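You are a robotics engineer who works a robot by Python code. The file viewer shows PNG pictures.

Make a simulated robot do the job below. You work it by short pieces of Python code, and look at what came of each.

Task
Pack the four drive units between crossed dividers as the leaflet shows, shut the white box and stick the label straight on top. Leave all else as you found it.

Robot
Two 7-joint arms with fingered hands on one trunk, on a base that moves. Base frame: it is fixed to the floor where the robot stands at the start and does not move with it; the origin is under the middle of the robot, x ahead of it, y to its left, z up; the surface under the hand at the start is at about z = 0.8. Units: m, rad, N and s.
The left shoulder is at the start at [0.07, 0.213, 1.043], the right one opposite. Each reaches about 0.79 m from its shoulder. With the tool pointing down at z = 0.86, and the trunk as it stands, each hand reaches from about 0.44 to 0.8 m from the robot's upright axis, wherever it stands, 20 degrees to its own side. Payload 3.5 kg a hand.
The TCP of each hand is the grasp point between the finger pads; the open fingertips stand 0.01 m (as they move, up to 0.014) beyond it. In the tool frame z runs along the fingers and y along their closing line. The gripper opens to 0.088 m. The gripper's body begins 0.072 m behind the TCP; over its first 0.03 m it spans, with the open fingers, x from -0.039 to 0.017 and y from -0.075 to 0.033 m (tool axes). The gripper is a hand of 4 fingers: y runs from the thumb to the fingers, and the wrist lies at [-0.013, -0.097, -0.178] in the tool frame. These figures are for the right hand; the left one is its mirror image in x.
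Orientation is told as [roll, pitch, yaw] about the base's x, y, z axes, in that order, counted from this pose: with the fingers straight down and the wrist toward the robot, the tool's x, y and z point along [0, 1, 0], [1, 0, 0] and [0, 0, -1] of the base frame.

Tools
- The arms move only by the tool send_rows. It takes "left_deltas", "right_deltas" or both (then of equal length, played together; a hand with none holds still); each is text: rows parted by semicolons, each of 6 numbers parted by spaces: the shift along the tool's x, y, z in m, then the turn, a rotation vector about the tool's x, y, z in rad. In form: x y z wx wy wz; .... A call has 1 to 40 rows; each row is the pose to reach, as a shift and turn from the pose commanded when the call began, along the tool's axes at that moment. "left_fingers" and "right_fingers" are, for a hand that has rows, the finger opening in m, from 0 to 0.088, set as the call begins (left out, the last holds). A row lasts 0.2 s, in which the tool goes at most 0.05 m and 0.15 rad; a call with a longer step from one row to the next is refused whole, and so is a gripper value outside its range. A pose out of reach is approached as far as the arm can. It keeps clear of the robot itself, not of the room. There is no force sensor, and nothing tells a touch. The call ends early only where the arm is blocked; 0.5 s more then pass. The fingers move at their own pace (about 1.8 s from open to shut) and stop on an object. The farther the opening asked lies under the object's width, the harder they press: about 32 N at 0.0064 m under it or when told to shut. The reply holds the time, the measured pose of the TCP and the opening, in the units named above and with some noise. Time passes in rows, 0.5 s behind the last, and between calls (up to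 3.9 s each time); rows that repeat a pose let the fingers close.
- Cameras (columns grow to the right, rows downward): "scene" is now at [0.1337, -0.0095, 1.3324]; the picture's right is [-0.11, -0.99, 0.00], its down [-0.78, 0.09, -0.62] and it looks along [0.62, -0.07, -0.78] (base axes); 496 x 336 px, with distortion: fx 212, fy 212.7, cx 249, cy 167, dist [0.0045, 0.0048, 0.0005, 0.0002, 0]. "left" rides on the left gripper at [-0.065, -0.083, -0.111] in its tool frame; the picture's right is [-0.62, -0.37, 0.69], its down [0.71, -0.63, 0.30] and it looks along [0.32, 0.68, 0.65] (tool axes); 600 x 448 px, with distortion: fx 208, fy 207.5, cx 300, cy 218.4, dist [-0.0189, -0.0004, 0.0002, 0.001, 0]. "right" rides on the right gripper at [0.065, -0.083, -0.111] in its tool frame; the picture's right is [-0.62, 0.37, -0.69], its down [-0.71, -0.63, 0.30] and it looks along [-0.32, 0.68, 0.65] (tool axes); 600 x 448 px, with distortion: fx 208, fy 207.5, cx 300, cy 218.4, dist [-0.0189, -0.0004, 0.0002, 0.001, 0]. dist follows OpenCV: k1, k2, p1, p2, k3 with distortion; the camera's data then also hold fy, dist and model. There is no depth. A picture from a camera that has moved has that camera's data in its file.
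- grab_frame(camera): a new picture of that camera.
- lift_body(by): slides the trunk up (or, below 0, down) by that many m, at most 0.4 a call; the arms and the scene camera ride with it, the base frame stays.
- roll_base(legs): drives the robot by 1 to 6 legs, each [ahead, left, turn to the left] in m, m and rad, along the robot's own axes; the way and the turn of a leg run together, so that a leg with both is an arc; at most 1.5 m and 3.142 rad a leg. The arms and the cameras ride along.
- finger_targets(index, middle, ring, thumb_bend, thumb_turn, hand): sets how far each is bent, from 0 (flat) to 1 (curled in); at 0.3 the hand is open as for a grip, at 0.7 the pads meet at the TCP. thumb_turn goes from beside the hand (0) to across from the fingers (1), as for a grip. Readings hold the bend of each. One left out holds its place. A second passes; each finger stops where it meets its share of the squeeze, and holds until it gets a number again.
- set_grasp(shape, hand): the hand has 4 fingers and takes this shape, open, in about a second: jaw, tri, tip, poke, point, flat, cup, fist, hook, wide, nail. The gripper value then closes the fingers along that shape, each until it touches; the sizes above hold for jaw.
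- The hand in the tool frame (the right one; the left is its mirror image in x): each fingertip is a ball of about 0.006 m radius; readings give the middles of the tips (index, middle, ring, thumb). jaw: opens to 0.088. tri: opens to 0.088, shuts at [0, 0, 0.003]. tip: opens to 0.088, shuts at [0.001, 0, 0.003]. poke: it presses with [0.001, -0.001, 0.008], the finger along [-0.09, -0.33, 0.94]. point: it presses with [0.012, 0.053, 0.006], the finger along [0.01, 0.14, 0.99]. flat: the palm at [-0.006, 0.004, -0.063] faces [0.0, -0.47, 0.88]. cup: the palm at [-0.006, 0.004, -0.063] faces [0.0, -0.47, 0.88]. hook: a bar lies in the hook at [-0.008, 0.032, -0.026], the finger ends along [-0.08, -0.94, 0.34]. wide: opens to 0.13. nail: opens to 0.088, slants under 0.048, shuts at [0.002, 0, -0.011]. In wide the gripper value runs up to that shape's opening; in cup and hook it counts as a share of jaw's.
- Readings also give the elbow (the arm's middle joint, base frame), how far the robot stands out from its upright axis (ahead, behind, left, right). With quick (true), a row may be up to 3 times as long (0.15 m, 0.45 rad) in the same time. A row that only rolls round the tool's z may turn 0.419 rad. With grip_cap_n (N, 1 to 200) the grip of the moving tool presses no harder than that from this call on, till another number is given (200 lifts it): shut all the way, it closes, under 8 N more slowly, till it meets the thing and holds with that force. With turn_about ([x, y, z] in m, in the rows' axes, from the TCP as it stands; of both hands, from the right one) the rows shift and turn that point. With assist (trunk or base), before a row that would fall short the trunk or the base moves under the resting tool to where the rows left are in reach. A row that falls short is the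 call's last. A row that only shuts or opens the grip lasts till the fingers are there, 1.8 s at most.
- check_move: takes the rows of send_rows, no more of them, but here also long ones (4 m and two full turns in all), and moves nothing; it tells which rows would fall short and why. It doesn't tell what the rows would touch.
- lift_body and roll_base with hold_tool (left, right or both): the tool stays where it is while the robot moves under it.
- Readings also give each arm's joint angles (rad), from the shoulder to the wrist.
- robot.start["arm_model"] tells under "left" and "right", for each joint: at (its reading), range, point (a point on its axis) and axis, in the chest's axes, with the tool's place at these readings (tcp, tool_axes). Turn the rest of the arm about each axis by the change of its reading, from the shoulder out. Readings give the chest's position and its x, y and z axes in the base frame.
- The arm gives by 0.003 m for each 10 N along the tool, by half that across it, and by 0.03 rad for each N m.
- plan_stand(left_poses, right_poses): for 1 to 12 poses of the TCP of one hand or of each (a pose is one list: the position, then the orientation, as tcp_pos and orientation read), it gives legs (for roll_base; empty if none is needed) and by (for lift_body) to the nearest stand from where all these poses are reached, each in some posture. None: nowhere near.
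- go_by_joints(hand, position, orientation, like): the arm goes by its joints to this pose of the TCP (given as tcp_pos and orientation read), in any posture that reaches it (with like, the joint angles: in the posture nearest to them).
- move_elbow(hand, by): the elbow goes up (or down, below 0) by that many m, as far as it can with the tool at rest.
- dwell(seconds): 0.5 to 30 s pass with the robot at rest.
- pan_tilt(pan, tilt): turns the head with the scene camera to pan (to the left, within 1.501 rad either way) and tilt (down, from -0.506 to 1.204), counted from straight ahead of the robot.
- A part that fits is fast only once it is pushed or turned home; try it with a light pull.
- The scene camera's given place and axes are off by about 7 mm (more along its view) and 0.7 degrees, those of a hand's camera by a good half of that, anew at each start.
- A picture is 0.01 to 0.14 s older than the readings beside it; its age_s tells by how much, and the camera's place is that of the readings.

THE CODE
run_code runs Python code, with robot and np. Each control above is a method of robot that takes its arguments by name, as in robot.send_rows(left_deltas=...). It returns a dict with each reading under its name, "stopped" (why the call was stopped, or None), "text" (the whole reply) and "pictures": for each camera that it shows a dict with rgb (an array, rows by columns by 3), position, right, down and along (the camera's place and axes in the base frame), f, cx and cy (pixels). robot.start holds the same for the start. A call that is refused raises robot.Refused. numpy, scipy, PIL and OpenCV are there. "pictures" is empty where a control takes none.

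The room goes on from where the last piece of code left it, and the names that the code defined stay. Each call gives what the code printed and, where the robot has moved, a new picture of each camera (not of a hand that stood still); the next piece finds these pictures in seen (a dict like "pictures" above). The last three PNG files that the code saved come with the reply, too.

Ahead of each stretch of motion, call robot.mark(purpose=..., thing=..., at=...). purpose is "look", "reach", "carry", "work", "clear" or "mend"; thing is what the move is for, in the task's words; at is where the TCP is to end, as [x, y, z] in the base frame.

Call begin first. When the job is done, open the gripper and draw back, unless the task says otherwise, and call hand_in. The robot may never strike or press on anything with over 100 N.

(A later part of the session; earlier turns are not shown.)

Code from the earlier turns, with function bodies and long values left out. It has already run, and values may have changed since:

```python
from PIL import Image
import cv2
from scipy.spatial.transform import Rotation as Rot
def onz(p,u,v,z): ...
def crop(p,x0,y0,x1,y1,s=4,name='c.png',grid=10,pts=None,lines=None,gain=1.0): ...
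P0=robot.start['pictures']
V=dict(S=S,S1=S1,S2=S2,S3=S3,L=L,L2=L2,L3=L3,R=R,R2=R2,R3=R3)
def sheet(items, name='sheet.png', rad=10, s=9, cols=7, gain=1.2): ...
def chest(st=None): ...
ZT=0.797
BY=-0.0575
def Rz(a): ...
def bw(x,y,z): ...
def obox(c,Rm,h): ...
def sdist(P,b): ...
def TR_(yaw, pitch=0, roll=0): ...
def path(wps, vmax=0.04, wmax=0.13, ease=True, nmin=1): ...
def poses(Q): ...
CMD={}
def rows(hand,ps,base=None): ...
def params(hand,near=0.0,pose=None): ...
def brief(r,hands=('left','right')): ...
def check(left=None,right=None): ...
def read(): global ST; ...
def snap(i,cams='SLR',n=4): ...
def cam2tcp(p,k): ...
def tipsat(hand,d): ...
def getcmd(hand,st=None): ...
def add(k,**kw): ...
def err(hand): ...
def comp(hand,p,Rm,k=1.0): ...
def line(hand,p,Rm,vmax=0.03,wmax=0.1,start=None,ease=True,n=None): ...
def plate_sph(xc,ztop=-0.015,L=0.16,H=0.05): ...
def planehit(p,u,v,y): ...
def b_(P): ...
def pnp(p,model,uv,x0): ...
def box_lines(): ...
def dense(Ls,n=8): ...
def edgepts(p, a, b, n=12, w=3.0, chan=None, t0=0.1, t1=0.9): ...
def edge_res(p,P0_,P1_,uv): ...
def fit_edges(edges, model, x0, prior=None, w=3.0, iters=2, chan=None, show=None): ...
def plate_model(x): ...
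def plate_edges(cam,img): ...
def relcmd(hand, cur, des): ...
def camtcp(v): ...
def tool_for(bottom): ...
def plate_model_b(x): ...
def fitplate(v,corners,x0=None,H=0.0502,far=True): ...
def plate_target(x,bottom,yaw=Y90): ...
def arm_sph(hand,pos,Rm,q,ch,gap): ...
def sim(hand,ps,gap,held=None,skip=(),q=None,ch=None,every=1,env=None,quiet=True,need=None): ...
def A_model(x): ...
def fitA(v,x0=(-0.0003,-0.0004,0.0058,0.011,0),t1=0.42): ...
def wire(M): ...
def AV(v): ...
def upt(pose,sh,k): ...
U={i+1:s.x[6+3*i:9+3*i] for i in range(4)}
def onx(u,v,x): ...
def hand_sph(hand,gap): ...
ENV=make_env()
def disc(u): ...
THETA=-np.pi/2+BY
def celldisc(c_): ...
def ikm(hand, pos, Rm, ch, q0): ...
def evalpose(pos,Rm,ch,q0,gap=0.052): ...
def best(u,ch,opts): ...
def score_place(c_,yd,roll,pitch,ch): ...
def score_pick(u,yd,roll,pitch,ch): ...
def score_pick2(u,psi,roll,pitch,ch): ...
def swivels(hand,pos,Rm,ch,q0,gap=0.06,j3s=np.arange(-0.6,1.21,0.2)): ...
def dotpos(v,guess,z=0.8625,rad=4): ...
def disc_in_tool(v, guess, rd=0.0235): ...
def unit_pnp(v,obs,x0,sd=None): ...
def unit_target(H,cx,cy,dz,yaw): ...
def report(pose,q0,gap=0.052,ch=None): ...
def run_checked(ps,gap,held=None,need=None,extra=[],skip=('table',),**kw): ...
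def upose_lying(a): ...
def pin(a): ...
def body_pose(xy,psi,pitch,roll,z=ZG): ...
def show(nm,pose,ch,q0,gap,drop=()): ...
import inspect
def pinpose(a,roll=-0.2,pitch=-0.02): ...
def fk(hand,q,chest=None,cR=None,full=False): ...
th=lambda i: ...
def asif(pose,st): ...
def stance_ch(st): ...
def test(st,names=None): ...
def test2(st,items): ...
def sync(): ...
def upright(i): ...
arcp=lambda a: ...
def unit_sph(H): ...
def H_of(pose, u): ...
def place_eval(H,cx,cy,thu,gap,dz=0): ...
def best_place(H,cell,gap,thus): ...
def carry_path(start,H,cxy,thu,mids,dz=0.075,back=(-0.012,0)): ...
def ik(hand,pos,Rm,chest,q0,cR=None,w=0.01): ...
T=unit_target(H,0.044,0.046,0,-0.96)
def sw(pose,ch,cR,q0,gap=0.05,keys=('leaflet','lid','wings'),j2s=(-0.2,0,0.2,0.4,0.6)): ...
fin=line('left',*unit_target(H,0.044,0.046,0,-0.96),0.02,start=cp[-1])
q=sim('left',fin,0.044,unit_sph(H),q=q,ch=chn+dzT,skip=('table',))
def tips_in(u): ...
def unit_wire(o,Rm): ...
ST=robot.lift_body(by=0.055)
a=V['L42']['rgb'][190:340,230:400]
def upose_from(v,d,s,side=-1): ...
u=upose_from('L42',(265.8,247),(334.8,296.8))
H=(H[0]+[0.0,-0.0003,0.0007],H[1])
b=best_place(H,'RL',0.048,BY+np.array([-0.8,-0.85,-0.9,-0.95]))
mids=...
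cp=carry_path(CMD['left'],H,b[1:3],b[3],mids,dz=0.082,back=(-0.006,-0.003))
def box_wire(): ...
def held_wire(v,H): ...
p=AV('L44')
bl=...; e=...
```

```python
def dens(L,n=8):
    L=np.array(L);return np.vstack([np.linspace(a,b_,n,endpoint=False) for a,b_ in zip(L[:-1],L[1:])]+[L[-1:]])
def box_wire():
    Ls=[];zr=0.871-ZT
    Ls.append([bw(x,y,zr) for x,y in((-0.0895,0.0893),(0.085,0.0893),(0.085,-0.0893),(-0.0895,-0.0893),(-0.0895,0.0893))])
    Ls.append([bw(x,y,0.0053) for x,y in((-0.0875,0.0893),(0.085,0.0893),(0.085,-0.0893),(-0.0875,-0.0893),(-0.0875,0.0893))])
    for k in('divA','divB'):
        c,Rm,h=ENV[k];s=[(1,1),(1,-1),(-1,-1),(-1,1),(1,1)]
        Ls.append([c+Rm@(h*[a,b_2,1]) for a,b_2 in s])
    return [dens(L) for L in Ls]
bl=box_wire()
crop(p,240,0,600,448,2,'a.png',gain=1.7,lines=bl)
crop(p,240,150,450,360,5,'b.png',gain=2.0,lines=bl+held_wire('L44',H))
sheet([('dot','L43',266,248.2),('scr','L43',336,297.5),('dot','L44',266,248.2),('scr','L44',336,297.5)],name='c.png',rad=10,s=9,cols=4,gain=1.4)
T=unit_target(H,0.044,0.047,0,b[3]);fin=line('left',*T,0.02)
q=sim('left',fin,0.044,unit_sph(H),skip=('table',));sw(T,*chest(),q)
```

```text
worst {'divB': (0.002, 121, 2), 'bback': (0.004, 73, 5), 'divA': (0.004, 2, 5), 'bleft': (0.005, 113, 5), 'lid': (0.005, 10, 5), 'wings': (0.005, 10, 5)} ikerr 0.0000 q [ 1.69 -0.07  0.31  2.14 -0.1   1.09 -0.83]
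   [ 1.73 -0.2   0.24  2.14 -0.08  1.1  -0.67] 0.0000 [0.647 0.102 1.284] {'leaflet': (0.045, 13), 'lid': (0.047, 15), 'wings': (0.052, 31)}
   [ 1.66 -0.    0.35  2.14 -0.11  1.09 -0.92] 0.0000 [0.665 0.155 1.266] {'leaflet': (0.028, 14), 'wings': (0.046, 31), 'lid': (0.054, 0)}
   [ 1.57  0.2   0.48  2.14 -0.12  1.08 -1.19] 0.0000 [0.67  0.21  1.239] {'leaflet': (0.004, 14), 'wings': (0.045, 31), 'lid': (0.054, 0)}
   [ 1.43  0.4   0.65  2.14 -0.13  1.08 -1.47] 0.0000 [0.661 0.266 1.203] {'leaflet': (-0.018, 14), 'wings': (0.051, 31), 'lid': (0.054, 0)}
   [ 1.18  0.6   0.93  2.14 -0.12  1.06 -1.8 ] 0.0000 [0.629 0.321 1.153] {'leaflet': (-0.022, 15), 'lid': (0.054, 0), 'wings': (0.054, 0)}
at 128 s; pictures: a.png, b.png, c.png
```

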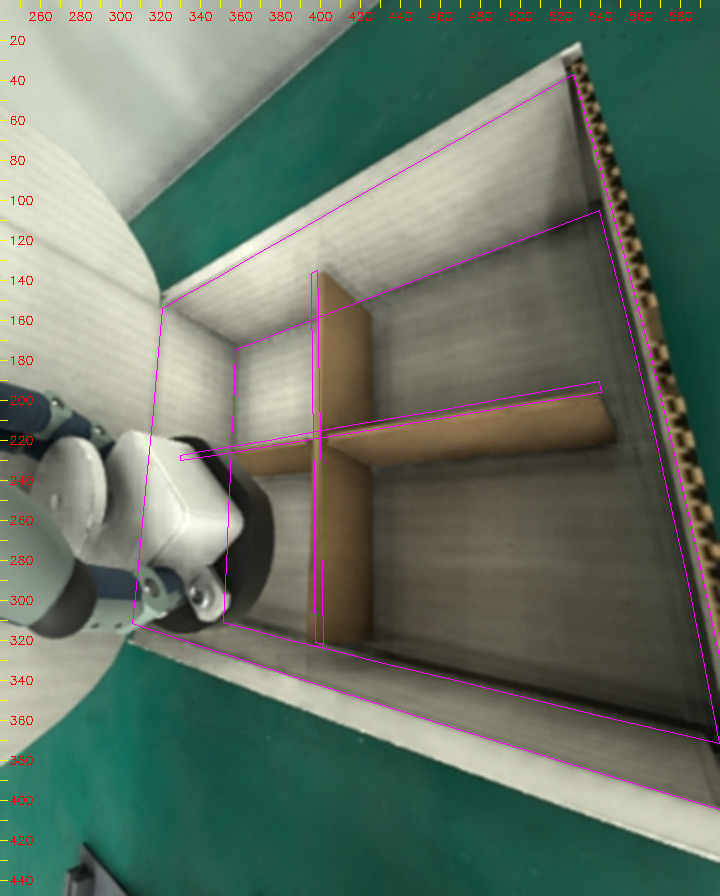

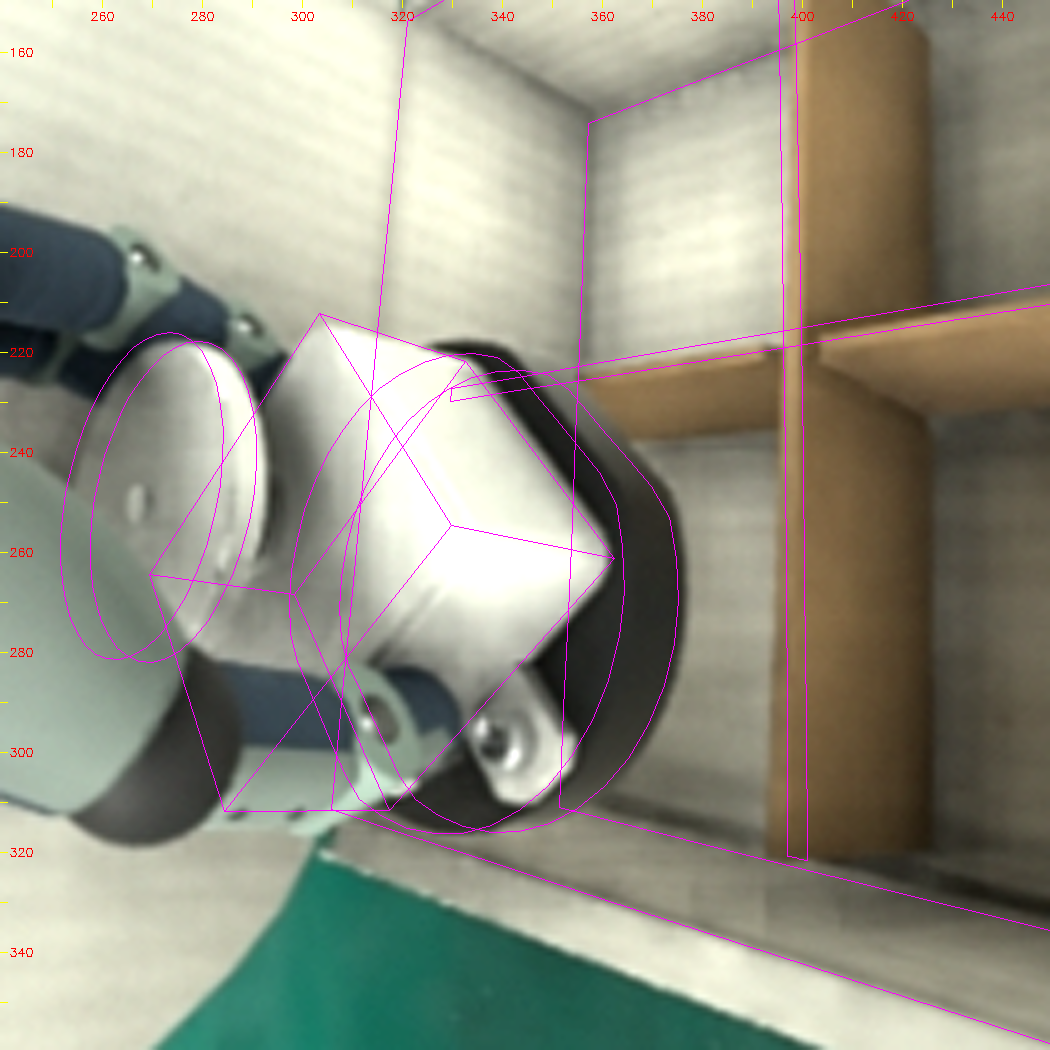

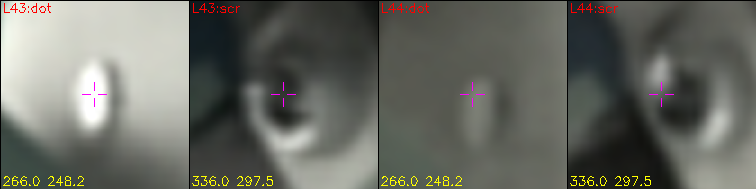

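```python
H=(H[0]+[0.0,-0.0006,0.0009],H[1]);TH=b[3]
W=[params('left',-0.9)]+[params('left',-0.9,unit_target(H,0.0445+dx,0.047+dy,dz,TH)) for dx,dy,dz in((-0.0015,-0.0005,0.068),(0,0,0.045),(0,0,0.001))]
ps=poses(path(W,vmax=0.015));print(len(ps))
r=run_checked(ps,0.044,unit_sph(H),need={'*':0.0,'leaflet':0.025});print(ST['left_fingertips'])
sync();snap(45,'SL');p=AV('L45')
crop(p,240,100,520,380,4,'a.png',gain=2.0,lines=bl+held_wire('L45',H))
sheet([('dot','L44',267,250),('scr','L44',338.3,298),('dot','L45',267,250),('scr','L45',338.3,298)],name='c.png',rad=10,s=9,cols=4,gain=1.6)
```

```text
8
worst {'bback': (0.004, 73, 7), 'lid': (0.004, 10, 7), 'wings': (0.004, 10, 7), 'bleft': (0.005, 81, 7), 'divA': (0.005, 2, 7), 'divB': (0.006, 121, 7)} ikerr 0.0000 q [ 1.69 -0.04  0.33  2.14 -0.09  1.09 -0.86]
every row is in reach
t 130.1 stopped None chest [0.2704, 0.0201, 1.2659]
left [0.6175, 0.0016, 0.8424] [0.151, -0.068, -0.897] gap 0.0401 q [1.686, -0.031, 0.337, 2.15, -0.087, 1.098, -0.864] elbow [0.6624, 0.1474, 1.2727]
 err left [-0.0005 -0.001   0.0006] [0.001 0.001 0.003]
[[-0.0069, 0.0257, 0.0049], [0.0073, 0.0256, 0.0034], [0.0211, -0.0057, -0.0543], [-0.0002, -0.0275, 0.0037]]
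at 130 s; pictures: scene, left, a.png, c.png
```

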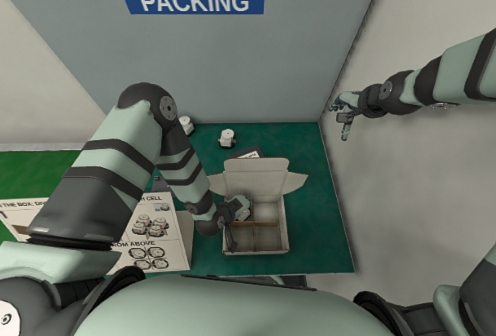

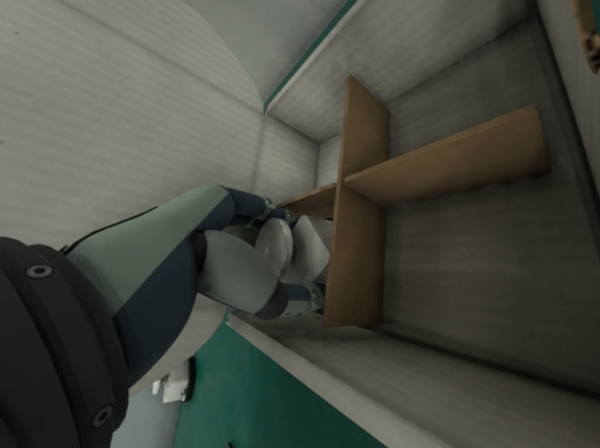

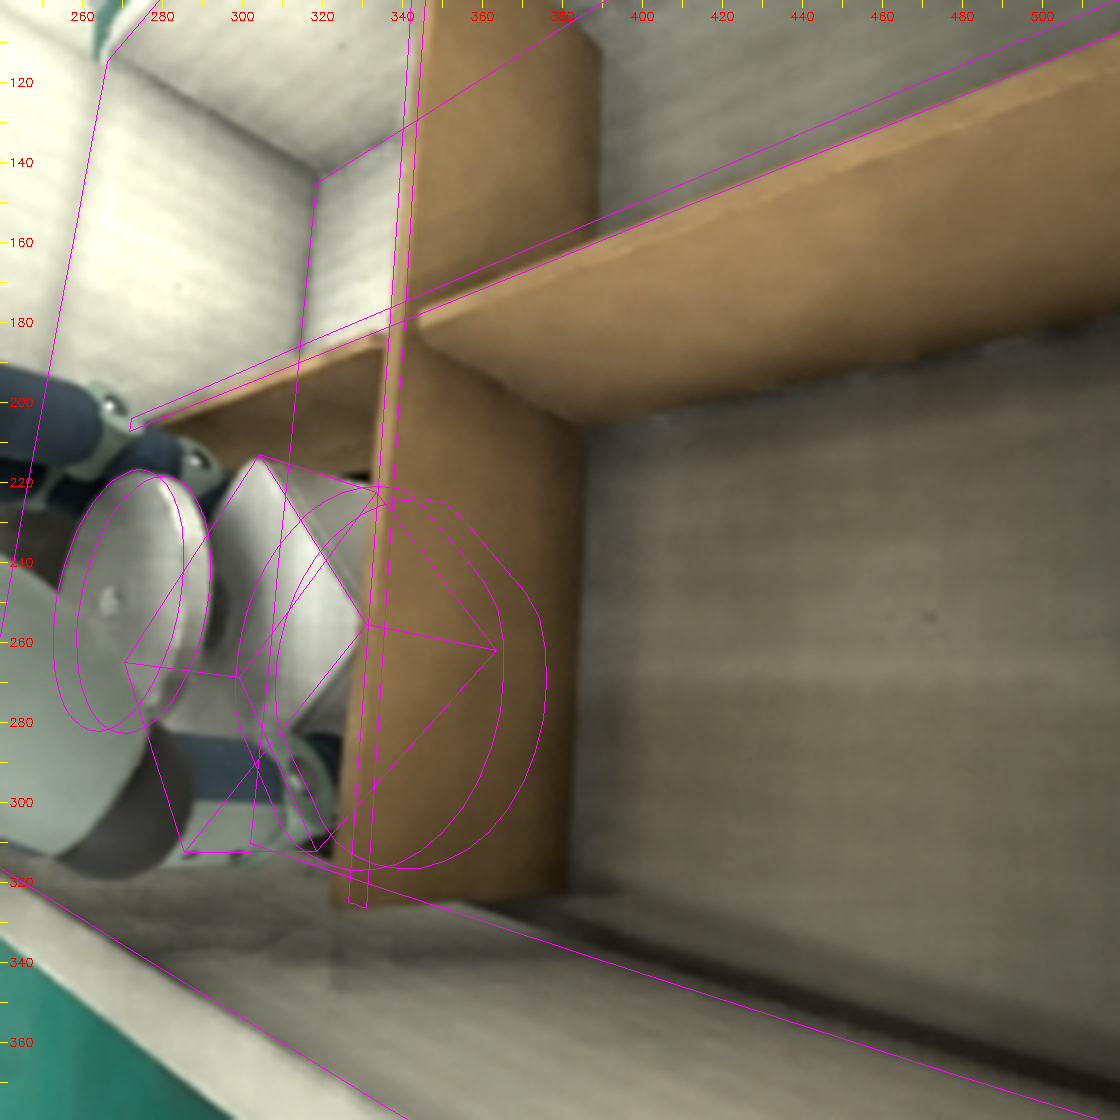

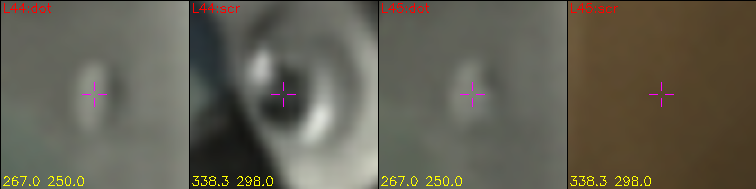

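```python
c,Rm,h=ENV['divA'];ENV['divA']=(c+[0,0.0012,0],Rz(-0.055),h)
c,Rm,h=ENV['divB'];ENV['divB']=(c+[0.0008,0,0],Rz(-0.075),h)
for thu in(-0.95,-1.05,-1.15,-1.25): best_place(H,'RL',0.048,[thu])
def disc_pose(cx,cy,thu,psi,pitch,roll,dz=0):
    d=bw(cx,cy,0.0053+0.060+dz)+0.0084*np.array([np.cos(thu),np.sin(thu),0]);Rm=TR_(psi,pitch,roll)
    return d-Rm@[0,-0.0005,0.003],Rm
q=np.array(ST['left_joint angles'])
for ro in(0.15,0.25):
  for pose in(disc_pose(0.044,0.047,-1.05,-1.1,0.0,ro),disc_pose(0.041,0.042,THETA,-1.1-0.58,0.0,ro)):
    sim('left',line('left',*pose,0.02,0.2),0.054,skip=('table','wings'))
    sw(pose,*chest(),q,j2s=(-0.2,0,0.2))
```

```text
0.0035 at 0.044 0.048 th -0.95 {'bback': 6.9, 'bleft': 7.3, 'lid': 6.9, 'divA': 2.8, 'divB': 8.3} {'bback': 4.3, 'bleft': 3.9, 'divA': 7.8, 'divB': 3.5}
0.0028 at 0.044 0.049 th -1.05 {'bback': 10.2, 'bleft': 3.7, 'lid': 9.7, 'divA': 2.5, 'divB': 10.9} {'bback': 4.2, 'bleft': 2.8, 'divA': 8.7, 'divB': 3.3}
0.0025 at 0.044 0.049 th -1.15 {'bback': 13.8, 'bleft': 1.5, 'lid': 10.6, 'divA': 1.8, 'divB': 13.9} {'bback': 4.4, 'bleft': 2.9, 'divA': 8.8, 'divB': 3.5}
0.0015 at 0.042 0.048 th -1.25 {'bleft': 0.5, 'lid': 13.7, 'divA': 0.5} {'bback': 6.9, 'bleft': 3.8, 'divA': 7.7, 'divB': 2.0}
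worst {'divA': (0.001, 1, 0), 'lid': (0.002, 14, 2), 'bback': (0.004, 8, 1), 'bleft': (0.01, 23, 0), 'divB': (0.011, 23, 0), 'leaflet': (0.034, 50, 0)} ikerr 0.0000 q [ 1.83 -0.03  0.31  2.17 -0.17  0.86 -1.03]
   [ 1.87 -0.2   0.2   2.17 -0.28  0.87 -0.92] 0.0000 [0.642 0.103 1.325] {'lid': (0.035, 0), 'wings': (0.035, 0), 'leaflet': (0.05, 12)}
   [ 1.81  0.    0.34  2.17 -0.14  0.86 -1.06] 0.0000 [0.662 0.155 1.31 ] {'lid': (0.035, 0), 'wings': (0.035, 0), 'leaflet': (0.039, 12)}
   [ 1.72  0.2   0.5   2.17 -0.    0.85 -1.2 ] 0.0000 [0.671 0.209 1.285] {'leaflet': (0.025, 13), 'lid': (0.035, 0), 'wings': (0.035, 0)}
worst {'divA': (-0.003, 0, 2), 'bback': (0.006, 10, 0), 'lid': (0.006, 10, 0), 'bleft': (0.008, 23, 1), 'divB': (0.008, 23, 0), 'leaflet': (0.011, 67, 3)} ikerr 0.0000 q [ 1.85 -0.07  0.11  2.06 -0.57  0.4  -1.64]
   [ 1.86 -0.2  -0.    2.05 -0.71  0.42 -1.58] 0.0000 [0.645 0.109 1.322] {'lid': (0.015, 0), 'wings': (0.015, 0), 'leaflet': (0.016, 30)}
   [ 1.84  0.    0.17  2.06 -0.5   0.38 -1.67] 0.0000 [0.661 0.16  1.318] {'lid': (0.015, 0), 'wings': (0.015, 0), 'leaflet': (0.016, 30)}
   [ 1.79  0.2   0.36  2.07 -0.28  0.35 -1.77] 0.0000 [0.669 0.213 1.302] {'lid': (0.015, 0), 'wings': (0.015, 0), 'leaflet': (0.016, 30)}
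worst {'divA': (0.001, 1, 0), 'bback': (0.004, 9, 0), 'lid': (0.004, 10, 0), 'divB': (0.01, 23, 0), 'bleft': (0.011, 23, 0), 'leaflet': (0.036, 50, 0)} ikerr 0.0000 q [ 1.8  -0.06  0.39  2.19  0.04  0.98 -0.94]
   [ 1.85 -0.2   0.3   2.19 -0.03  0.98 -0.82] 0.0000 [0.642 0.1   1.319] {'lid': (0.041, 31), 'wings': (0.045, 0), 'leaflet': (0.059, 12)}
   [ 1.78 -0.    0.43  2.19  0.06  0.98 -1.  ] 0.0000 [0.662 0.153 1.3  ] {'lid': (0.041, 31), 'wings': (0.045, 0), 'leaflet': (0.046, 13)}
   [ 1.67  0.2   0.59  2.19  0.16  0.98 -1.18] 0.0000 [0.671 0.207 1.271] {'leaflet': (0.028, 13), 'lid': (0.045, 31), 'wings': (0.045, 0)}
worst {'divA': (-0.003, 0, 2), 'bback': (0.006, 9, 0), 'lid': (0.006, 10, 0), 'bleft': (0.008, 23, 1), 'divB': (0.008, 23, 0), 'leaflet': (0.013, 67, 3)} ikerr 0.0000 q [ 1.83 -0.08  0.11  2.11 -0.61  0.53 -1.74]
   [ 1.84 -0.2   0.01  2.1  -0.72  0.56 -1.68] 0.0000 [0.646 0.108 1.316] {'leaflet': (0.014, 30), 'lid': (0.027, 0), 'wings': (0.027, 0)}
   [ 1.82 -0.    0.17  2.11 -0.53  0.52 -1.78] 0.0000 [0.662 0.16  1.311] {'leaflet': (0.014, 30), 'lid': (0.027, 0), 'wings': (0.027, 0)}
   [ 1.76  0.2   0.35  2.12 -0.32  0.49 -1.88] 0.0000 [0.67  0.213 1.295] {'leaflet': (0.014, 12), 'lid': (0.027, 0), 'wings': (0.027, 0)}
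at 130 s; pictures: none, as the robot has not moved
```

```python
TH=-1.08;cxy=(0.0435,0.048)
T=unit_target(H,*cxy,-0.0008,TH)
r=run_checked(line('left',*T,0.02,0.1),0.044,need={'*':0.0,'leaflet':0.018})
robot.mark(purpose='work',thing='drive unit: turn it as the leaflet shows',at=[float(x) for x in disc_pose(0.041,0.0425,THETA,-1.5,0.04,0.22)[0]])
P0=params('left',-1.0);e=np.array([np.cos(TH),np.sin(TH),0])
P2=params('left',-1.0,disc_pose(*cxy,TH,-0.97,0.04,0.22))
P1=P0+0.55*(P2-P0);P1[:3]=P0[:3]+[0,0,0.013]+0.004*e
print(P0,P1,P2)
ps=[CMD['left']]+poses(path([P0,P1,P2],vmax=0.008,ease=False))
r=run_checked(ps,0.054,need={'*':-0.003,'leaflet':0.018},lf=0.054,grip_cap_n=9)
sync();snap(46,'SL');p=AV('L46')
uu=np.r_[bw(*cxy,0)[:2],TH]
crop(p,240,130,460,350,5,'a.png',gain=2.0,lines=box_wire()+unit_wire(bw(*cxy,0.0053),Rz(TH))[-6:])
print(tips_in(uu)-[0,0,0.0028])
```

```text
worst {'divA': (0.001, 2, 3), 'bleft': (0.004, 25, 3), 'bback': (0.005, 10, 0), 'lid': (0.005, 10, 0), 'wings': (0.005, 10, 0), 'leaflet': (0.008, 68, 3)} ikerr 0.0000 q [ 1.69 -0.07  0.13  2.12 -0.57  0.92 -1.31]
Traceback (most recent call last):
  File "code125", line 4, in <module>
    r=run_checked(line('left',*T,0.02,0.1),0.044,need={'*':0.0,'leaflet':0.018})
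  File "code81", line 3, in run_checked
    sim('left',ps+extra,gap,held,skip=skip,need=need)
    ~~~^^^^^^^^^^^^^^^^^^^^^^^^^^^^^^^^^^^^^^^^^^^^^^
  File "code44", line 27, in sim
    if v[0]<need.get(k,need.get('*',0)): raise RuntimeError('too close to '+k)
                                         ^^^^^^^^^^^^^^^^^^^^^^^^^^^^^^^^^^^^^
RuntimeError: too close to leaflet
at 130 s; pictures: none, as the robot has not moved
```

```python
chn,cRn=chest();q0=np.array(ST['left_joint angles'])
def ev(pose,gap=0.05,q=None):
    q,e1,e2=ik('left',pose[0],pose[1],chn,q0 if q is None else q);C,rad=arm_sph('left',pose[0],pose[1],q,chn,gap)
    return q,{k:round(float((sdist(C,ENV[k])-rad).min()),4) for k in('leaflet','lid','wings','bleft','divA')}
for th_ in(-0.86,-0.95,-1.0): print(th_,ev(unit_target(H,0.0435,0.048,0,th_)))
res=[]
for TH in(-0.86,-0.96):
  for psi in(-0.5,-0.65,-0.8,-0.95):
    for pi_ in(0.0,0.06,0.12):
      for ro in(0.15,0.3,0.42):
        a=disc_pose(0.043,0.048,TH,psi,pi_,ro);b2=disc_pose(0.041,0.0425,THETA,psi+THETA-TH,pi_,ro)
        q,ca=ev(a,0.054);q,cb_=ev(b2,0.054,q)
        res.append((min(ca['lid']+0.02,cb_['lid']+0.02,cb_['wings']+0.02,ca['leaflet'],cb_['leaflet']),TH,psi,pi_,ro,ca,cb_))
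for x in sorted(res,key=lambda x:-x[0])[:12]: print(x)
```

```text
-0.86 (array([ 1.6811, -0.0369,  0.321 ,  2.1447, -0.1175,  1.0938, -0.8856]), {'leaflet': 0.031, 'lid': 0.0046, 'wings': 0.0046, 'bleft': 0.0095, 'divA': 0.0039})
-0.95 (array([ 1.6982, -0.0768,  0.2114,  2.1371, -0.3589,  1.034 , -1.0716]), {'leaflet': 0.0269, 'lid': 0.0074, 'wings': 0.0074, 'bleft': 0.007, 'divA': 0.0026})
-1.0 (array([ 1.6955, -0.0672,  0.1799,  2.1308, -0.4527,  0.9929, -1.1816]), {'leaflet': 0.0181, 'lid': 0.009, 'wings': 0.009, 'bleft': 0.0057, 'divA': 0.0021})
(0.0222, -0.96, -0.95, 0.06, 0.42, {'leaflet': 0.0977, 'lid': 0.0022, 'wings': 0.0022, 'bleft': 0.0164, 'divA': 0.0056}, {'leaflet': 0.0275, 'lid': 0.0308, 'wings': 0.0308, 'bleft': 0.0144, 'divA': 0.0003})
(0.022, -0.86, -0.95, 0.0, 0.42, {'leaflet': 0.0875, 'lid': 0.002, 'wings': 0.002, 'bleft': 0.0158, 'divA': 0.0071}, {'leaflet': 0.0333, 'lid': 0.0338, 'wings': 0.0338, 'bleft': 0.0121, 'divA': 0.0023})
(0.022, -0.96, -0.95, 0.12, 0.42, {'leaflet': 0.1061, 'lid': 0.002, 'wings': 0.002, 'bleft': 0.0166, 'divA': 0.0048}, {'leaflet': 0.052, 'lid': 0.0313, 'wings': 0.0313, 'bleft': 0.0153, 'divA': -0.0017})
(0.0214, -0.86, -0.95, 0.12, 0.42, {'leaflet': 0.1054, 'lid': 0.0014, 'wings': 0.0014, 'bleft': 0.0161, 'divA': 0.0054}, {'leaflet': 0.0402, 'lid': 0.0346, 'wings': 0.0346, 'bleft': 0.0151, 'divA': -0.0017})
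(0.0211, -0.96, -0.95, 0.06, 0.3, {'leaflet': 0.0764, 'lid': 0.0011, 'wings': 0.0011, 'bleft': 0.0163, 'divA': 0.0058}, {'leaflet': 0.0287, 'lid': 0.0281, 'wings': 0.0281, 'bleft': 0.0144, 'divA': 0.0008})
(0.0205, -0.86, -0.95, 0.06, 0.3, {'leaflet': 0.0757, 'lid': 0.0005, 'wings': 0.0005, 'bleft': 0.0158, 'divA': 0.0062}, {'leaflet': 0.0237, 'lid': 0.0306, 'wings': 0.0306, 'bleft': 0.0143, 'divA': 0.0008})
(0.020300000000000002, -0.96, -0.95, 0.12, 0.3, {'leaflet': 0.0881, 'lid': 0.0003, 'wings': 0.0003, 'bleft': 0.0165, 'divA': 0.0049}, {'leaflet': 0.0453, 'lid': 0.0281, 'wings': 0.0281, 'bleft': 0.0154, 'divA': -0.0012})
(0.0196, -0.86, -0.95, 0.12, 0.3, {'leaflet': 0.0874, 'lid': -0.0004, 'wings': -0.0004, 'bleft': 0.016, 'divA': 0.0054}, {'leaflet': 0.0401, 'lid': 0.031, 'wings': 0.031, 'bleft': 0.0153, 'divA': -0.0012})
(0.0183, -0.96, -0.8, 0.06, 0.42, {'leaflet': 0.1146, 'lid': -0.0017, 'wings': -0.0017, 'bleft': 0.0198, 'divA': 0.0081}, {'leaflet': 0.0617, 'lid': 0.026, 'wings': 0.026, 'bleft': 0.0154, 'divA': 0.0003})
(0.0178, -0.96, -0.95, 0.06, 0.15, {'leaflet': 0.0581, 'lid': -0.0022, 'wings': -0.0022, 'bleft': 0.0155, 'divA': 0.0061}, {'leaflet': 0.0325, 'lid': 0.017, 'wings': 0.017, 'bleft': 0.0145, 'divA': 0.0015})
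(0.0177, -0.86, -0.8, 0.06, 0.42, {'leaflet': 0.1141, 'lid': -0.0023, 'wings': -0.0023, 'bleft': 0.0192, 'divA': 0.0086}, {'leaflet': 0.038, 'lid': 0.0292, 'wings': 0.0292, 'bleft': 0.0146, 'divA': 0.0003})
(0.0175, -0.96, -0.8, 0.0, 0.3, {'leaflet': 0.0861, 'lid': -0.0025, 'wings': -0.0025, 'bleft': 0.0196, 'divA': 0.0092}, {'leaflet': 0.0211, 'lid': 0.025, 'wings': 0.025, 'bleft': 0.0141, 'divA': 0.0028})
at 130 s; pictures: none, as the robot has not moved
```

```python
TH=-0.93;cxy=(0.043,0.048);DP=(0.07,0.25);PS0=-0.98
T=unit_target(H,*cxy,-0.0008,TH)
r=run_checked(line('left',*T,0.02,0.1),0.044,need={'*':0.0,'leaflet':0.018})
robot.mark(purpose='work',thing='drive unit: turn it as the leaflet shows',at=[float(x) for x in disc_pose(0.041,0.0425,THETA,-1.5,*DP)[0]])
P0=params('left',-1.0);e=np.array([np.cos(TH),np.sin(TH),0])
P2=params('left',-1.0,disc_pose(*cxy,TH,PS0,*DP,dz=0.001))
P1=P0+0.5*(P2-P0);P1[:3]=P0[:3]+[0,0,0.013]+0.004*e
print(P0,P1,P2)
ps=[CMD['left']]+poses(path([P0,P1,P2],vmax=0.008,ease=False))
r=run_checked(ps,0.054,need={'*':-0.003,'leaflet':0.018},lf=0.054,grip_cap_n=9)
sync();snap(46,'SL');p=AV('L46')
uu=np.r_[bw(*cxy,0)[:2],TH]
crop(p,240,130,460,350,5,'a.png',gain=2.0,lines=box_wire()+unit_wire(bw(*cxy,0.0053),Rz(TH))[-7:])
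print(tips_in(uu)-[0,0,0.0028])
```

```text
worst {'divA': (0.003, 2, 0), 'bback': (0.007, 10, 0), 'divB': (0.007, 23, 0), 'bleft': (0.008, 25, 0), 'lid': (0.008, 10, 0), 'wings': (0.008, 10, 0)} ikerr 0.0000 q [ 1.69 -0.08  0.23  2.14 -0.32  1.05 -1.03]
every row is in reach
t 130.8 stopped None chest [0.2692, 0.02, 1.2656]
left [0.6155, 0.0043, 0.8406] [0.151, -0.066, -0.971] gap 0.0401 q [1.707, -0.112, 0.213, 2.147, -0.311, 1.061, -0.986] elbow [0.6552, 0.1276, 1.2775]
 err left [-0.0009  0.0005  0.0006] [0.003 0.002 0.001]
[ 0.6164  0.0038  0.84   -0.9721 -0.0693  0.1507] [ 0.6188  0.0006  0.853  -0.976   0.0003  0.2004] [ 0.6225 -0.0021  0.8662 -0.98    0.07    0.25  ]
worst {'bback': (0.001, 8, 4), 'lid': (0.001, 10, 4), 'wings': (0.001, 10, 4), 'divA': (0.001, 1, 1), 'divB': (0.006, 23, 0), 'bleft': (0.007, 23, 0)} ikerr 0.0000 q [ 1.79 -0.07  0.57  2.16  0.5   0.91 -0.55]
every row is in reach
t 133.0 stopped None chest [0.2693, 0.0202, 1.2652]
left [0.6227, -0.0029, 0.8658] [0.25, 0.067, -0.978] gap 0.054 q [1.782, -0.065, 0.581, 2.171, 0.52, 0.92, -0.538] elbow [0.6544, 0.13, 1.3041]
 err left [ 0.0002 -0.0008 -0.0004] [-0.002 -0.002  0.002]
[[ 0.042  -0.0095  0.0561]
 [ 0.0427  0.0053  0.0605]
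 [ 0.0072  0.0079  0.1146]
 [-0.0245  0.001   0.0642]]
at 133 s; pictures: scene, left, a.png
```

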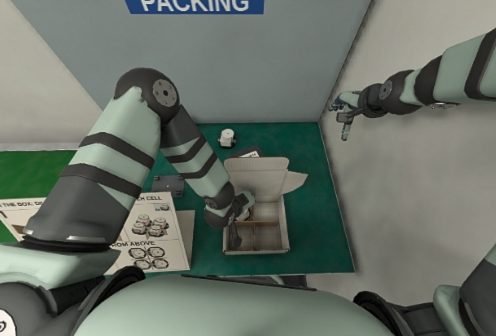

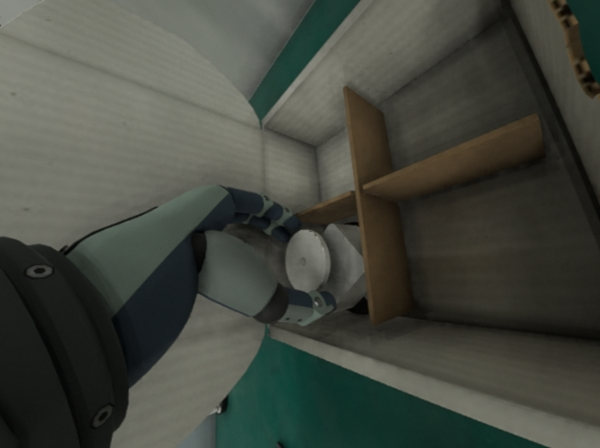

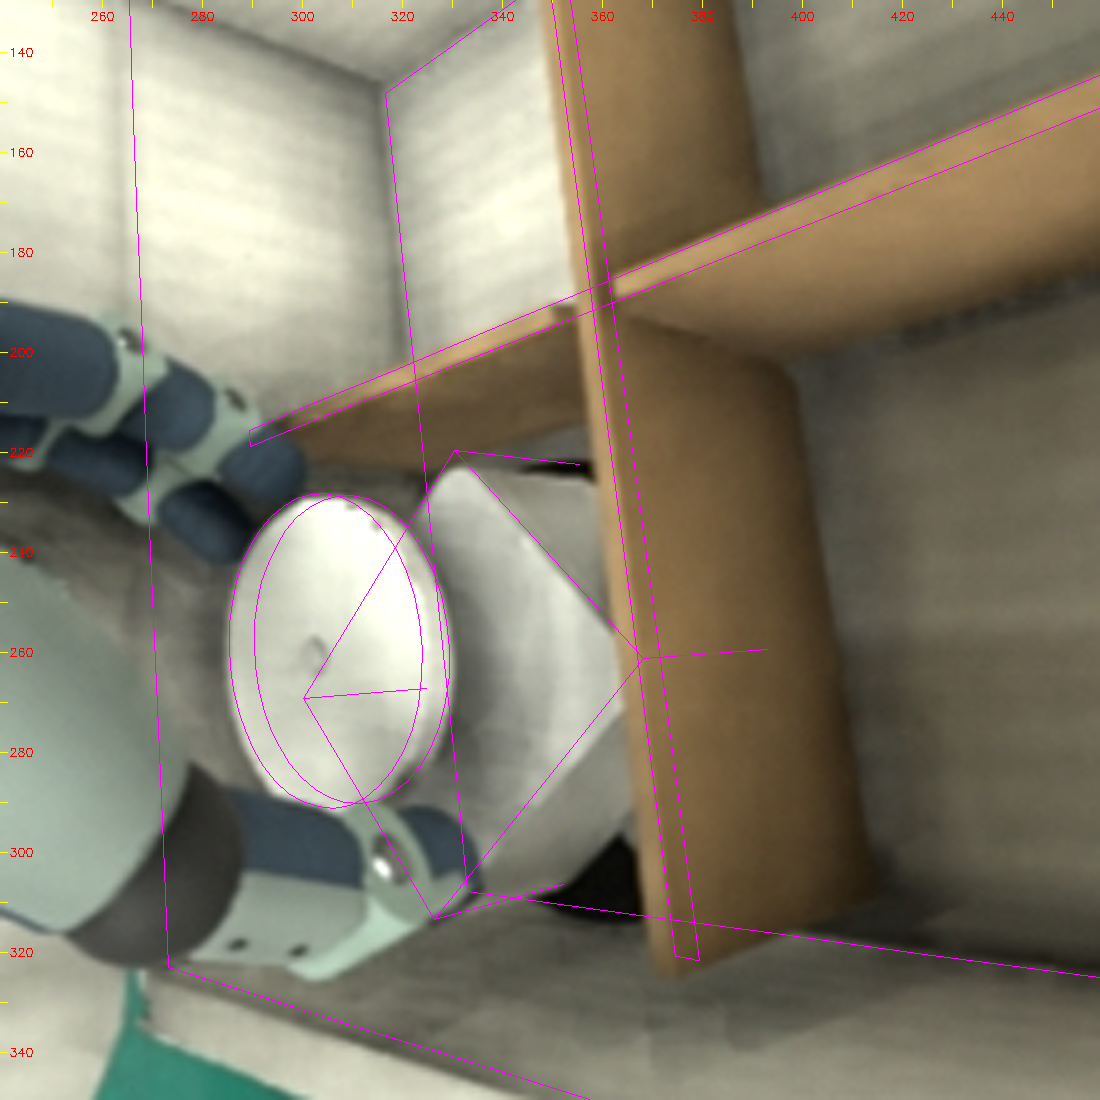

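```python
def twist(c0,th0,c1,th1,psi0,DP,n=7,dz=0.001):
    w=np.ones(n);w[0]=w[-1]=0.5;t=np.cumsum(w)/w.sum()
    return [disc_pose(c0[0]+(c1[0]-c0[0])*s,c0[1]+(c1[1]-c0[1])*s,th0+(th1-th0)*s,psi0+(th1-th0)*s,*DP,dz=dz) for s in t]
ps=[CMD['left']]*2+twist(cxy,TH,(0.0425,0.0435),THETA,PS0,DP)
r=run_checked(ps,0.046,need={'*':-0.002,'leaflet':0.018},lf=0.040,grip_cap_n=9);print(ST['left_fingertips'])
sync();snap(47,'SL');p=AV('L47')
crop(p,240,130,460,350,5,'a.png',gain=2.0,lines=box_wire()+unit_wire(bw(0.0425,0.0435,0.0053),Rz(THETA))[-7:])
```

```text
worst {'lid': (0.001, 10, 0), 'wings': (0.001, 10, 0), 'bback': (0.003, 8, 1), 'divA': (0.003, 0, 8), 'bleft': (0.016, 22, 6), 'divB': (0.025, 21, 1)} ikerr 0.0000 q [ 1.83  0.07  0.31  2.12 -0.29  0.51 -1.72]
every row is in reach
t 136.5 stopped None chest [0.2696, 0.0205, 1.2652]
left [0.6162, -0.0073, 0.8667] [0.248, 0.072, -1.675] gap 0.0407 q [1.854, 0.019, 0.269, 2.124, -0.333, 0.52, -1.695] elbow [0.6602, 0.1623, 1.3214]
 err left [0.0006 0.0005 0.0005] [0.002 0.002 0.003]
[[-0.0071, 0.027, 0.0029], [0.0074, 0.0261, 0.003], [0.0211, -0.0053, -0.0518], [-0.0003, -0.0264, 0.0016]]
at 136 s; pictures: scene, left, a.png
```

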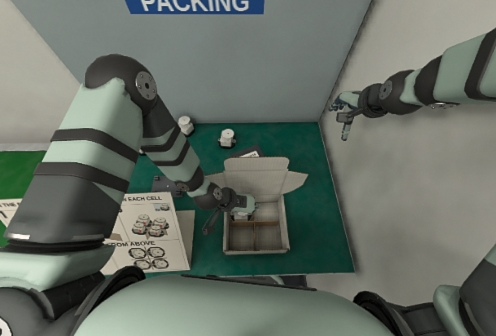

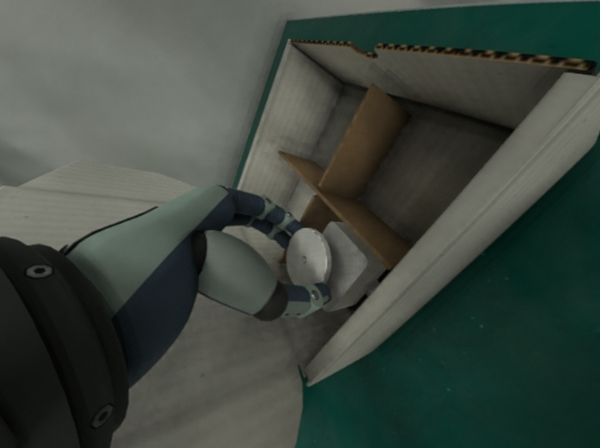

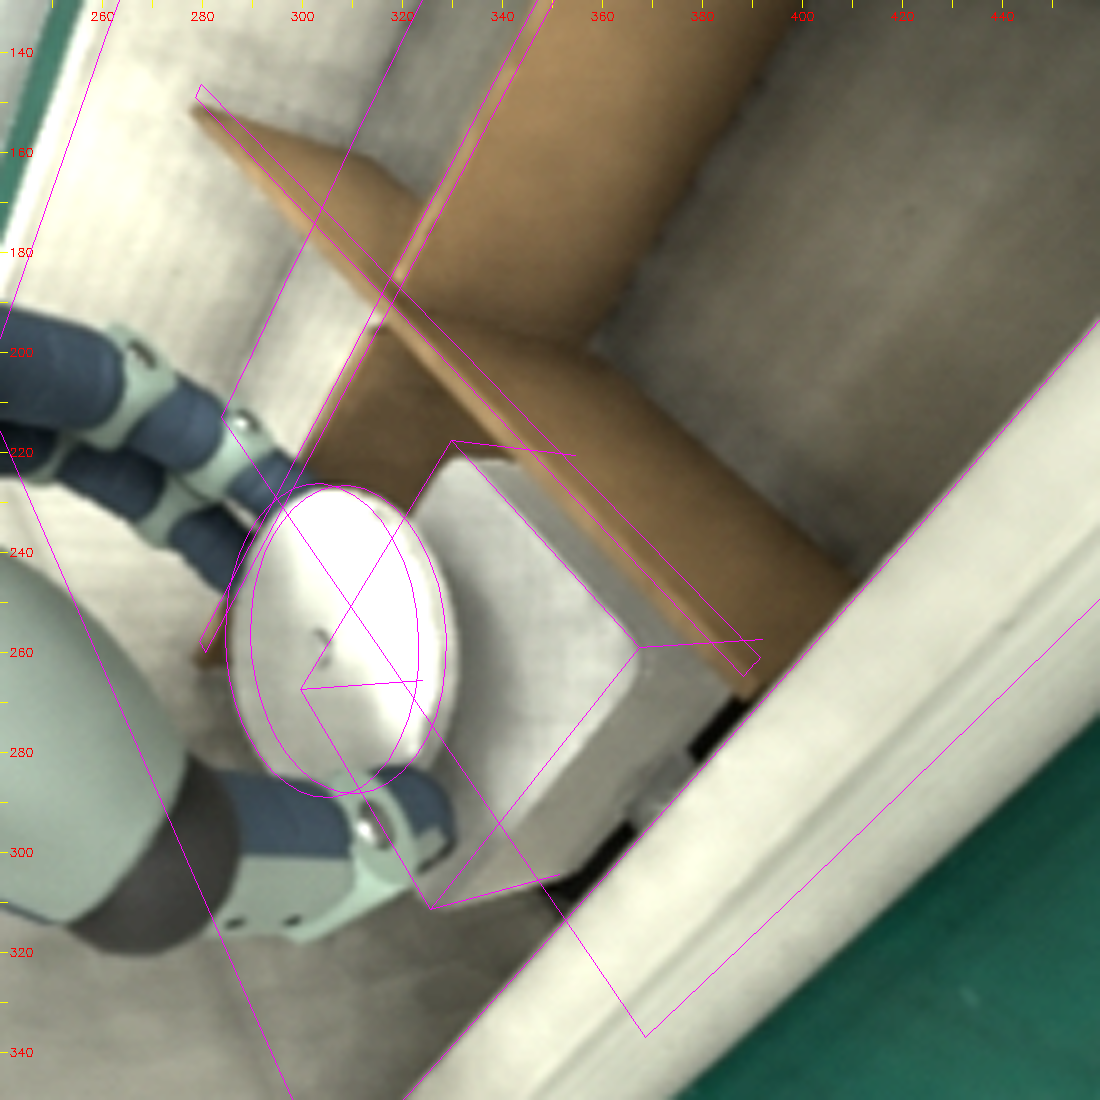

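```python
c,Rm,h=ENV['divB'];ENV['divB']=(c+[0.0015,0,0],Rz(-0.072),h)
PLACED={'RL':(0.0425,0.0435,THETA)}
def addunit(k):
    cx,cy,t_=PLACED[k];ENV['u'+k]=obox(bw(cx,cy,0.0053+0.0315),Rz(t_),[0.028,0.028,0.0315])
addunit('RL')
print('faces')
for pi_,ro in((-0.05,0.15),(-0.05,0.28),(0.03,0.28)):
    g=body_pose(U[3],U[3][2],pi_,ro,0.8345);Hh=H_of(g,U[3]);print(pi_,ro,end=' ');bb=best_place(Hh,'RR',0.05,BY+np.array([-0.7,-0.8,-0.9]))
    sw(g,chn,cRn,np.array([1.5,0.4,1.0,1.0,0.3,0.0,-2.3]),j2s=(0.1,0.3))
    sw(unit_target(Hh,bb[1],bb[2],0,bb[3]),chn,cRn,q0,j2s=(-0.1,0.1))
print('flats')
for pi_,ro in((-0.1,0.0),(0,0),(-0.1,-0.2),(-0.1,0.15)):
    g=body_pose(U[3],U[3][2]+np.pi/2,pi_,ro,0.8345);Hh=H_of(g,U[3]);print(pi_,ro,end=' ');bb=best_place(Hh,'RR',0.061,BY-np.pi/2+np.array([-0.7,-0.8,-0.9]))
```

```text
faces
-0.05 0.15 0.0033 at 0.044 -0.041 th -0.96 {'bback': 4.9, 'bright': 2.3, 'lid': 5.2, 'divA': 6.2, 'divB': 7.7} {'bback': 4.3, 'bright': 10.9, 'divA': 3.4, 'divB': 3.5}
   [ 1.21  0.11  0.8   0.19  0.   -1.   -2.04] 0.0928 [0.642 0.182 1.142] {'leaflet': (0.031, 21), 'wings': (0.063, 19), 'lid': (0.087, 19)}
   [ 1.23  0.14  0.79  0.26 -0.01 -0.96 -2.03] 0.0934 [0.646 0.19  1.148] {'leaflet': (0.038, 21), 'wings': (0.071, 18), 'lid': (0.095, 19)}
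   [ 1.59 -0.1   0.68  1.95  0.43  0.95 -0.65] 0.0000 [0.654 0.118 1.25 ] {'lid': (0.024, 15), 'wings': (0.049, 0), 'leaflet': (0.079, 15)}
   [ 1.43  0.1   0.87  1.95  0.46  1.   -0.94] 0.0000 [0.662 0.173 1.206] {'lid': (0.028, 15), 'leaflet': (0.041, 17), 'wings': (0.045, 31)}
-0.05 0.28 0.0029 at 0.044 -0.041 th -0.86 {'bback': 4.8, 'bright': 1.9, 'lid': 5.0, 'divA': 10.4, 'divB': 3.6} {'bback': 4.2, 'bright': 10.8, 'divA': 3.3, 'divB': 3.3}
   [ 1.18  0.12  0.86  0.18  0.01 -0.95 -2.15] 0.0457 [0.64  0.183 1.137] {'leaflet': (0.026, 21), 'wings': (0.059, 19), 'lid': (0.087, 20)}
   [ 1.22  0.17  0.85  0.31 -0.01 -0.89 -2.14] 0.0480 [0.646 0.197 1.148] {'leaflet': (0.038, 21), 'wings': (0.072, 18), 'lid': (0.101, 19)}
   [ 1.38 -0.1   0.94  1.86  1.05  1.09 -0.39] 0.0000 [0.644 0.115 1.194] {'lid': (0.023, 18), 'wings': (0.06, 15), 'leaflet': (0.068, 18)}
   [ 1.17  0.1   1.18  1.87  0.99  1.23 -0.79] 0.0000 [0.64  0.172 1.14 ] {'leaflet': (0.008, 19), 'lid': (0.041, 17), 'wings': (0.044, 18)}
0.03 0.28 0.0023 at 0.045 -0.040 th -0.86 {'bback': 2.2, 'bright': 1.5, 'lid': 3.7, 'divA': 10.6, 'divB': 5.9} {'bback': 3.2, 'bright': 11.8, 'divA': 2.3, 'divB': 4.3}
   [ 1.21  0.1   0.76  0.2   0.   -0.92 -2.09] 0.0351 [0.641 0.178 1.142] {'leaflet': (0.031, 21), 'wings': (0.058, 18), 'lid': (0.082, 19)}
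   [ 1.26  0.15  0.76  0.34 -0.   -0.85 -2.1 ] 0.0389 [0.649 0.192 1.155] {'leaflet': (0.046, 21), 'wings': (0.073, 18), 'lid': (0.096, 19)}
   [ 1.39 -0.1   0.98  1.83  1.08  0.98 -0.42] 0.0000 [0.645 0.114 1.199] {'lid': (0.021, 18), 'wings': (0.057, 0), 'leaflet': (0.075, 18)}
   [ 1.12  0.1   1.3   1.82  1.15  1.17 -0.79] 0.0000 [0.634 0.172 1.129] {'leaflet': (0.003, 19), 'lid': (0.038, 17), 'wings': (0.04, 18)}
flats
-0.1 0.0 0.0027 at 0.044 -0.044 th -2.53 {'bback': 2.1, 'bright': 2.6, 'lid': 1.7, 'divA': 5.0, 'divB': 7.7} {'bback': 4.3, 'bright': 7.9, 'divA': 6.4, 'divB': 3.5}
0 0 0.0005 at 0.042 -0.043 th -2.53 {'bback': 2.2, 'bright': 1.2, 'lid': -0.5, 'divA': 5.5, 'divB': 7.0} {'bback': 6.3, 'bright': 8.9, 'divA': 5.4, 'divB': 1.5}
-0.1 -0.2 -0.0012 at 0.040 -0.048 th -2.33 {'bback': -2.2, 'bright': 6.4, 'lid': -1.4, 'divA': 12.0, 'divB': 0.4} {'bback': 8.3, 'bright': 3.9, 'divA': 10.4, 'divB': -0.4}
-0.1 0.15 0.0034 at 0.044 -0.041 th -2.53 {'bback': 4.6, 'bright': 2.9, 'lid': 5.5, 'divA': 3.7, 'divB': 5.7} {'bback': 4.3, 'bright': 10.9, 'divA': 3.4, 'divB': 3.5}
at 136 s; pictures: none, as the robot has not moved
```

```python
def twist_search(c0,th0,c1,psis,pitches=(-0.08,-0.03,0.03),rolls=(-0.15,0,0.15),top=5,keys=('bback','bright','bleft','bfront','lid','divA','divB')):
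    res=[]
    for psi in psis:
      for pi_ in pitches:
        for ro in rolls:
            w={}
            for j,(pp,Rm) in enumerate([disc_pose(*c0,th0,psi,pi_,ro,dz=0.001)]+twist(c0,th0,c1,THETA,psi,(pi_,ro),4)):
                C,rad=hand_sph('left',0.054 if j in(0,4) else 0.045);C=pp+C@Rm.T
                for k in keys: w[k]=min(w.get(k,1),float((sdist(C,ENV[k])-rad).min()))
            res.append((round(min(w.values()),4),round(psi,2),pi_,ro,{k:round(v*1000,1) for k,v in w.items() if v<0.012}))
    for x in sorted(res,key=lambda x:-x[0])[:top]: print(x)
for th0 in(-2.53,-2.4):
    print(th0);twist_search((0.044,-0.042),th0,(0.042,-0.040),np.arange(-1.7,-0.9,0.1))
G3=body_pose(U[3],U[3][2]+np.pi/2,-0.1,0.12,0.8345);H3=H_of(G3,U[3])
for th_ in(-2.53,-2.43,-2.33): best_place(H3,'RR',0.061,[th_])
sw(G3,chn,cRn,np.array([1.5,0.3,1.0,1.0,0.4,0.3,-0.9]),j2s=(0,0.15,0.3))
```

```text
-2.53
(-0.001, np.float64(-1.7), -0.08, 0.15, {'bback': 5.3, 'bright': -1.0, 'lid': 2.5, 'divA': 11.0, 'divB': 11.0})
(-0.0015, np.float64(-1.6), -0.08, 0.15, {'bback': 3.7, 'bright': -1.5, 'lid': 0.2, 'divA': 11.0, 'divB': 9.3})
(-0.0017, np.float64(-1.5), -0.08, 0.15, {'bback': 2.5, 'bright': -1.7, 'lid': -1.7, 'divA': 11.2, 'divB': 8.0})
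(-0.0024, np.float64(-1.6), -0.08, 0, {'bback': 2.2, 'bright': -0.7, 'lid': -2.4, 'divA': 11.0, 'divB': 9.4})
(-0.0026, np.float64(-1.7), -0.03, 0.15, {'bback': 4.0, 'bright': -2.6, 'lid': 1.4, 'divA': 11.9, 'divB': 11.9})
-2.4
(-0.0012, np.float64(-1.6), -0.08, 0, {'bback': 4.2, 'bright': -1.2, 'lid': 0.2, 'divA': 11.7, 'divB': 11.6})
(-0.0015, np.float64(-1.7), -0.08, 0.15, {'bback': 7.8, 'bright': -1.5, 'lid': 6.0, 'divA': 11.7})
(-0.0018, np.float64(-1.5), -0.08, 0, {'bback': 2.6, 'bright': -1.3, 'lid': -1.8, 'divA': 11.9, 'divB': 9.9})
(-0.002, np.float64(-1.6), -0.08, 0.15, {'bback': 5.8, 'bright': -2.0, 'lid': 3.3, 'divA': 11.7, 'divB': 11.5})
(-0.0021, np.float64(-1.5), -0.08, 0.15, {'bback': 4.1, 'bright': -2.1, 'lid': 0.9, 'divA': 11.9, 'divB': 9.8})
0.0034 at 0.044 -0.042 th -2.53 {'bback': 4.4, 'bright': 2.4, 'lid': 4.9, 'divA': 4.3, 'divB': 6.1} {'bback': 4.3, 'bright': 9.9, 'divA': 4.4, 'divB': 3.5}
0.0029 at 0.044 -0.044 th -2.43 {'bback': 1.9, 'bright': 2.5, 'lid': 2.2, 'divA': 9.1, 'divB': 3.3} {'bback': 4.2, 'bright': 7.8, 'divA': 6.3, 'divB': 3.3}
0.0009 at 0.043 -0.048 th -2.33 {'bback': 0.7, 'bright': 0.9, 'lid': 0.8, 'divB': -0.1} {'bback': 5.3, 'bright': 3.9, 'divA': 10.4, 'divB': 2.6}
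   [ 1.53  0.    0.42  0.97  0.38  0.25 -0.32] 0.0000 [0.662 0.153 1.226] {'lid': (0.052, 17), 'wings': (0.063, 15), 'leaflet': (0.097, 18)}
   [ 1.43  0.15  0.8   0.95  0.47  0.37 -0.67] 0.0000 [0.664 0.189 1.205] {'wings': (0.058, 15), 'lid': (0.066, 15), 'leaflet': (0.084, 19)}
   [ 1.21  0.3   1.4   0.94  0.5   0.59 -1.23] 0.0000 [0.651 0.228 1.158] {'wings': (0.045, 15), 'leaflet': (0.046, 20), 'lid': (0.077, 15)}
at 136 s; pictures: none, as the robot has not moved
```

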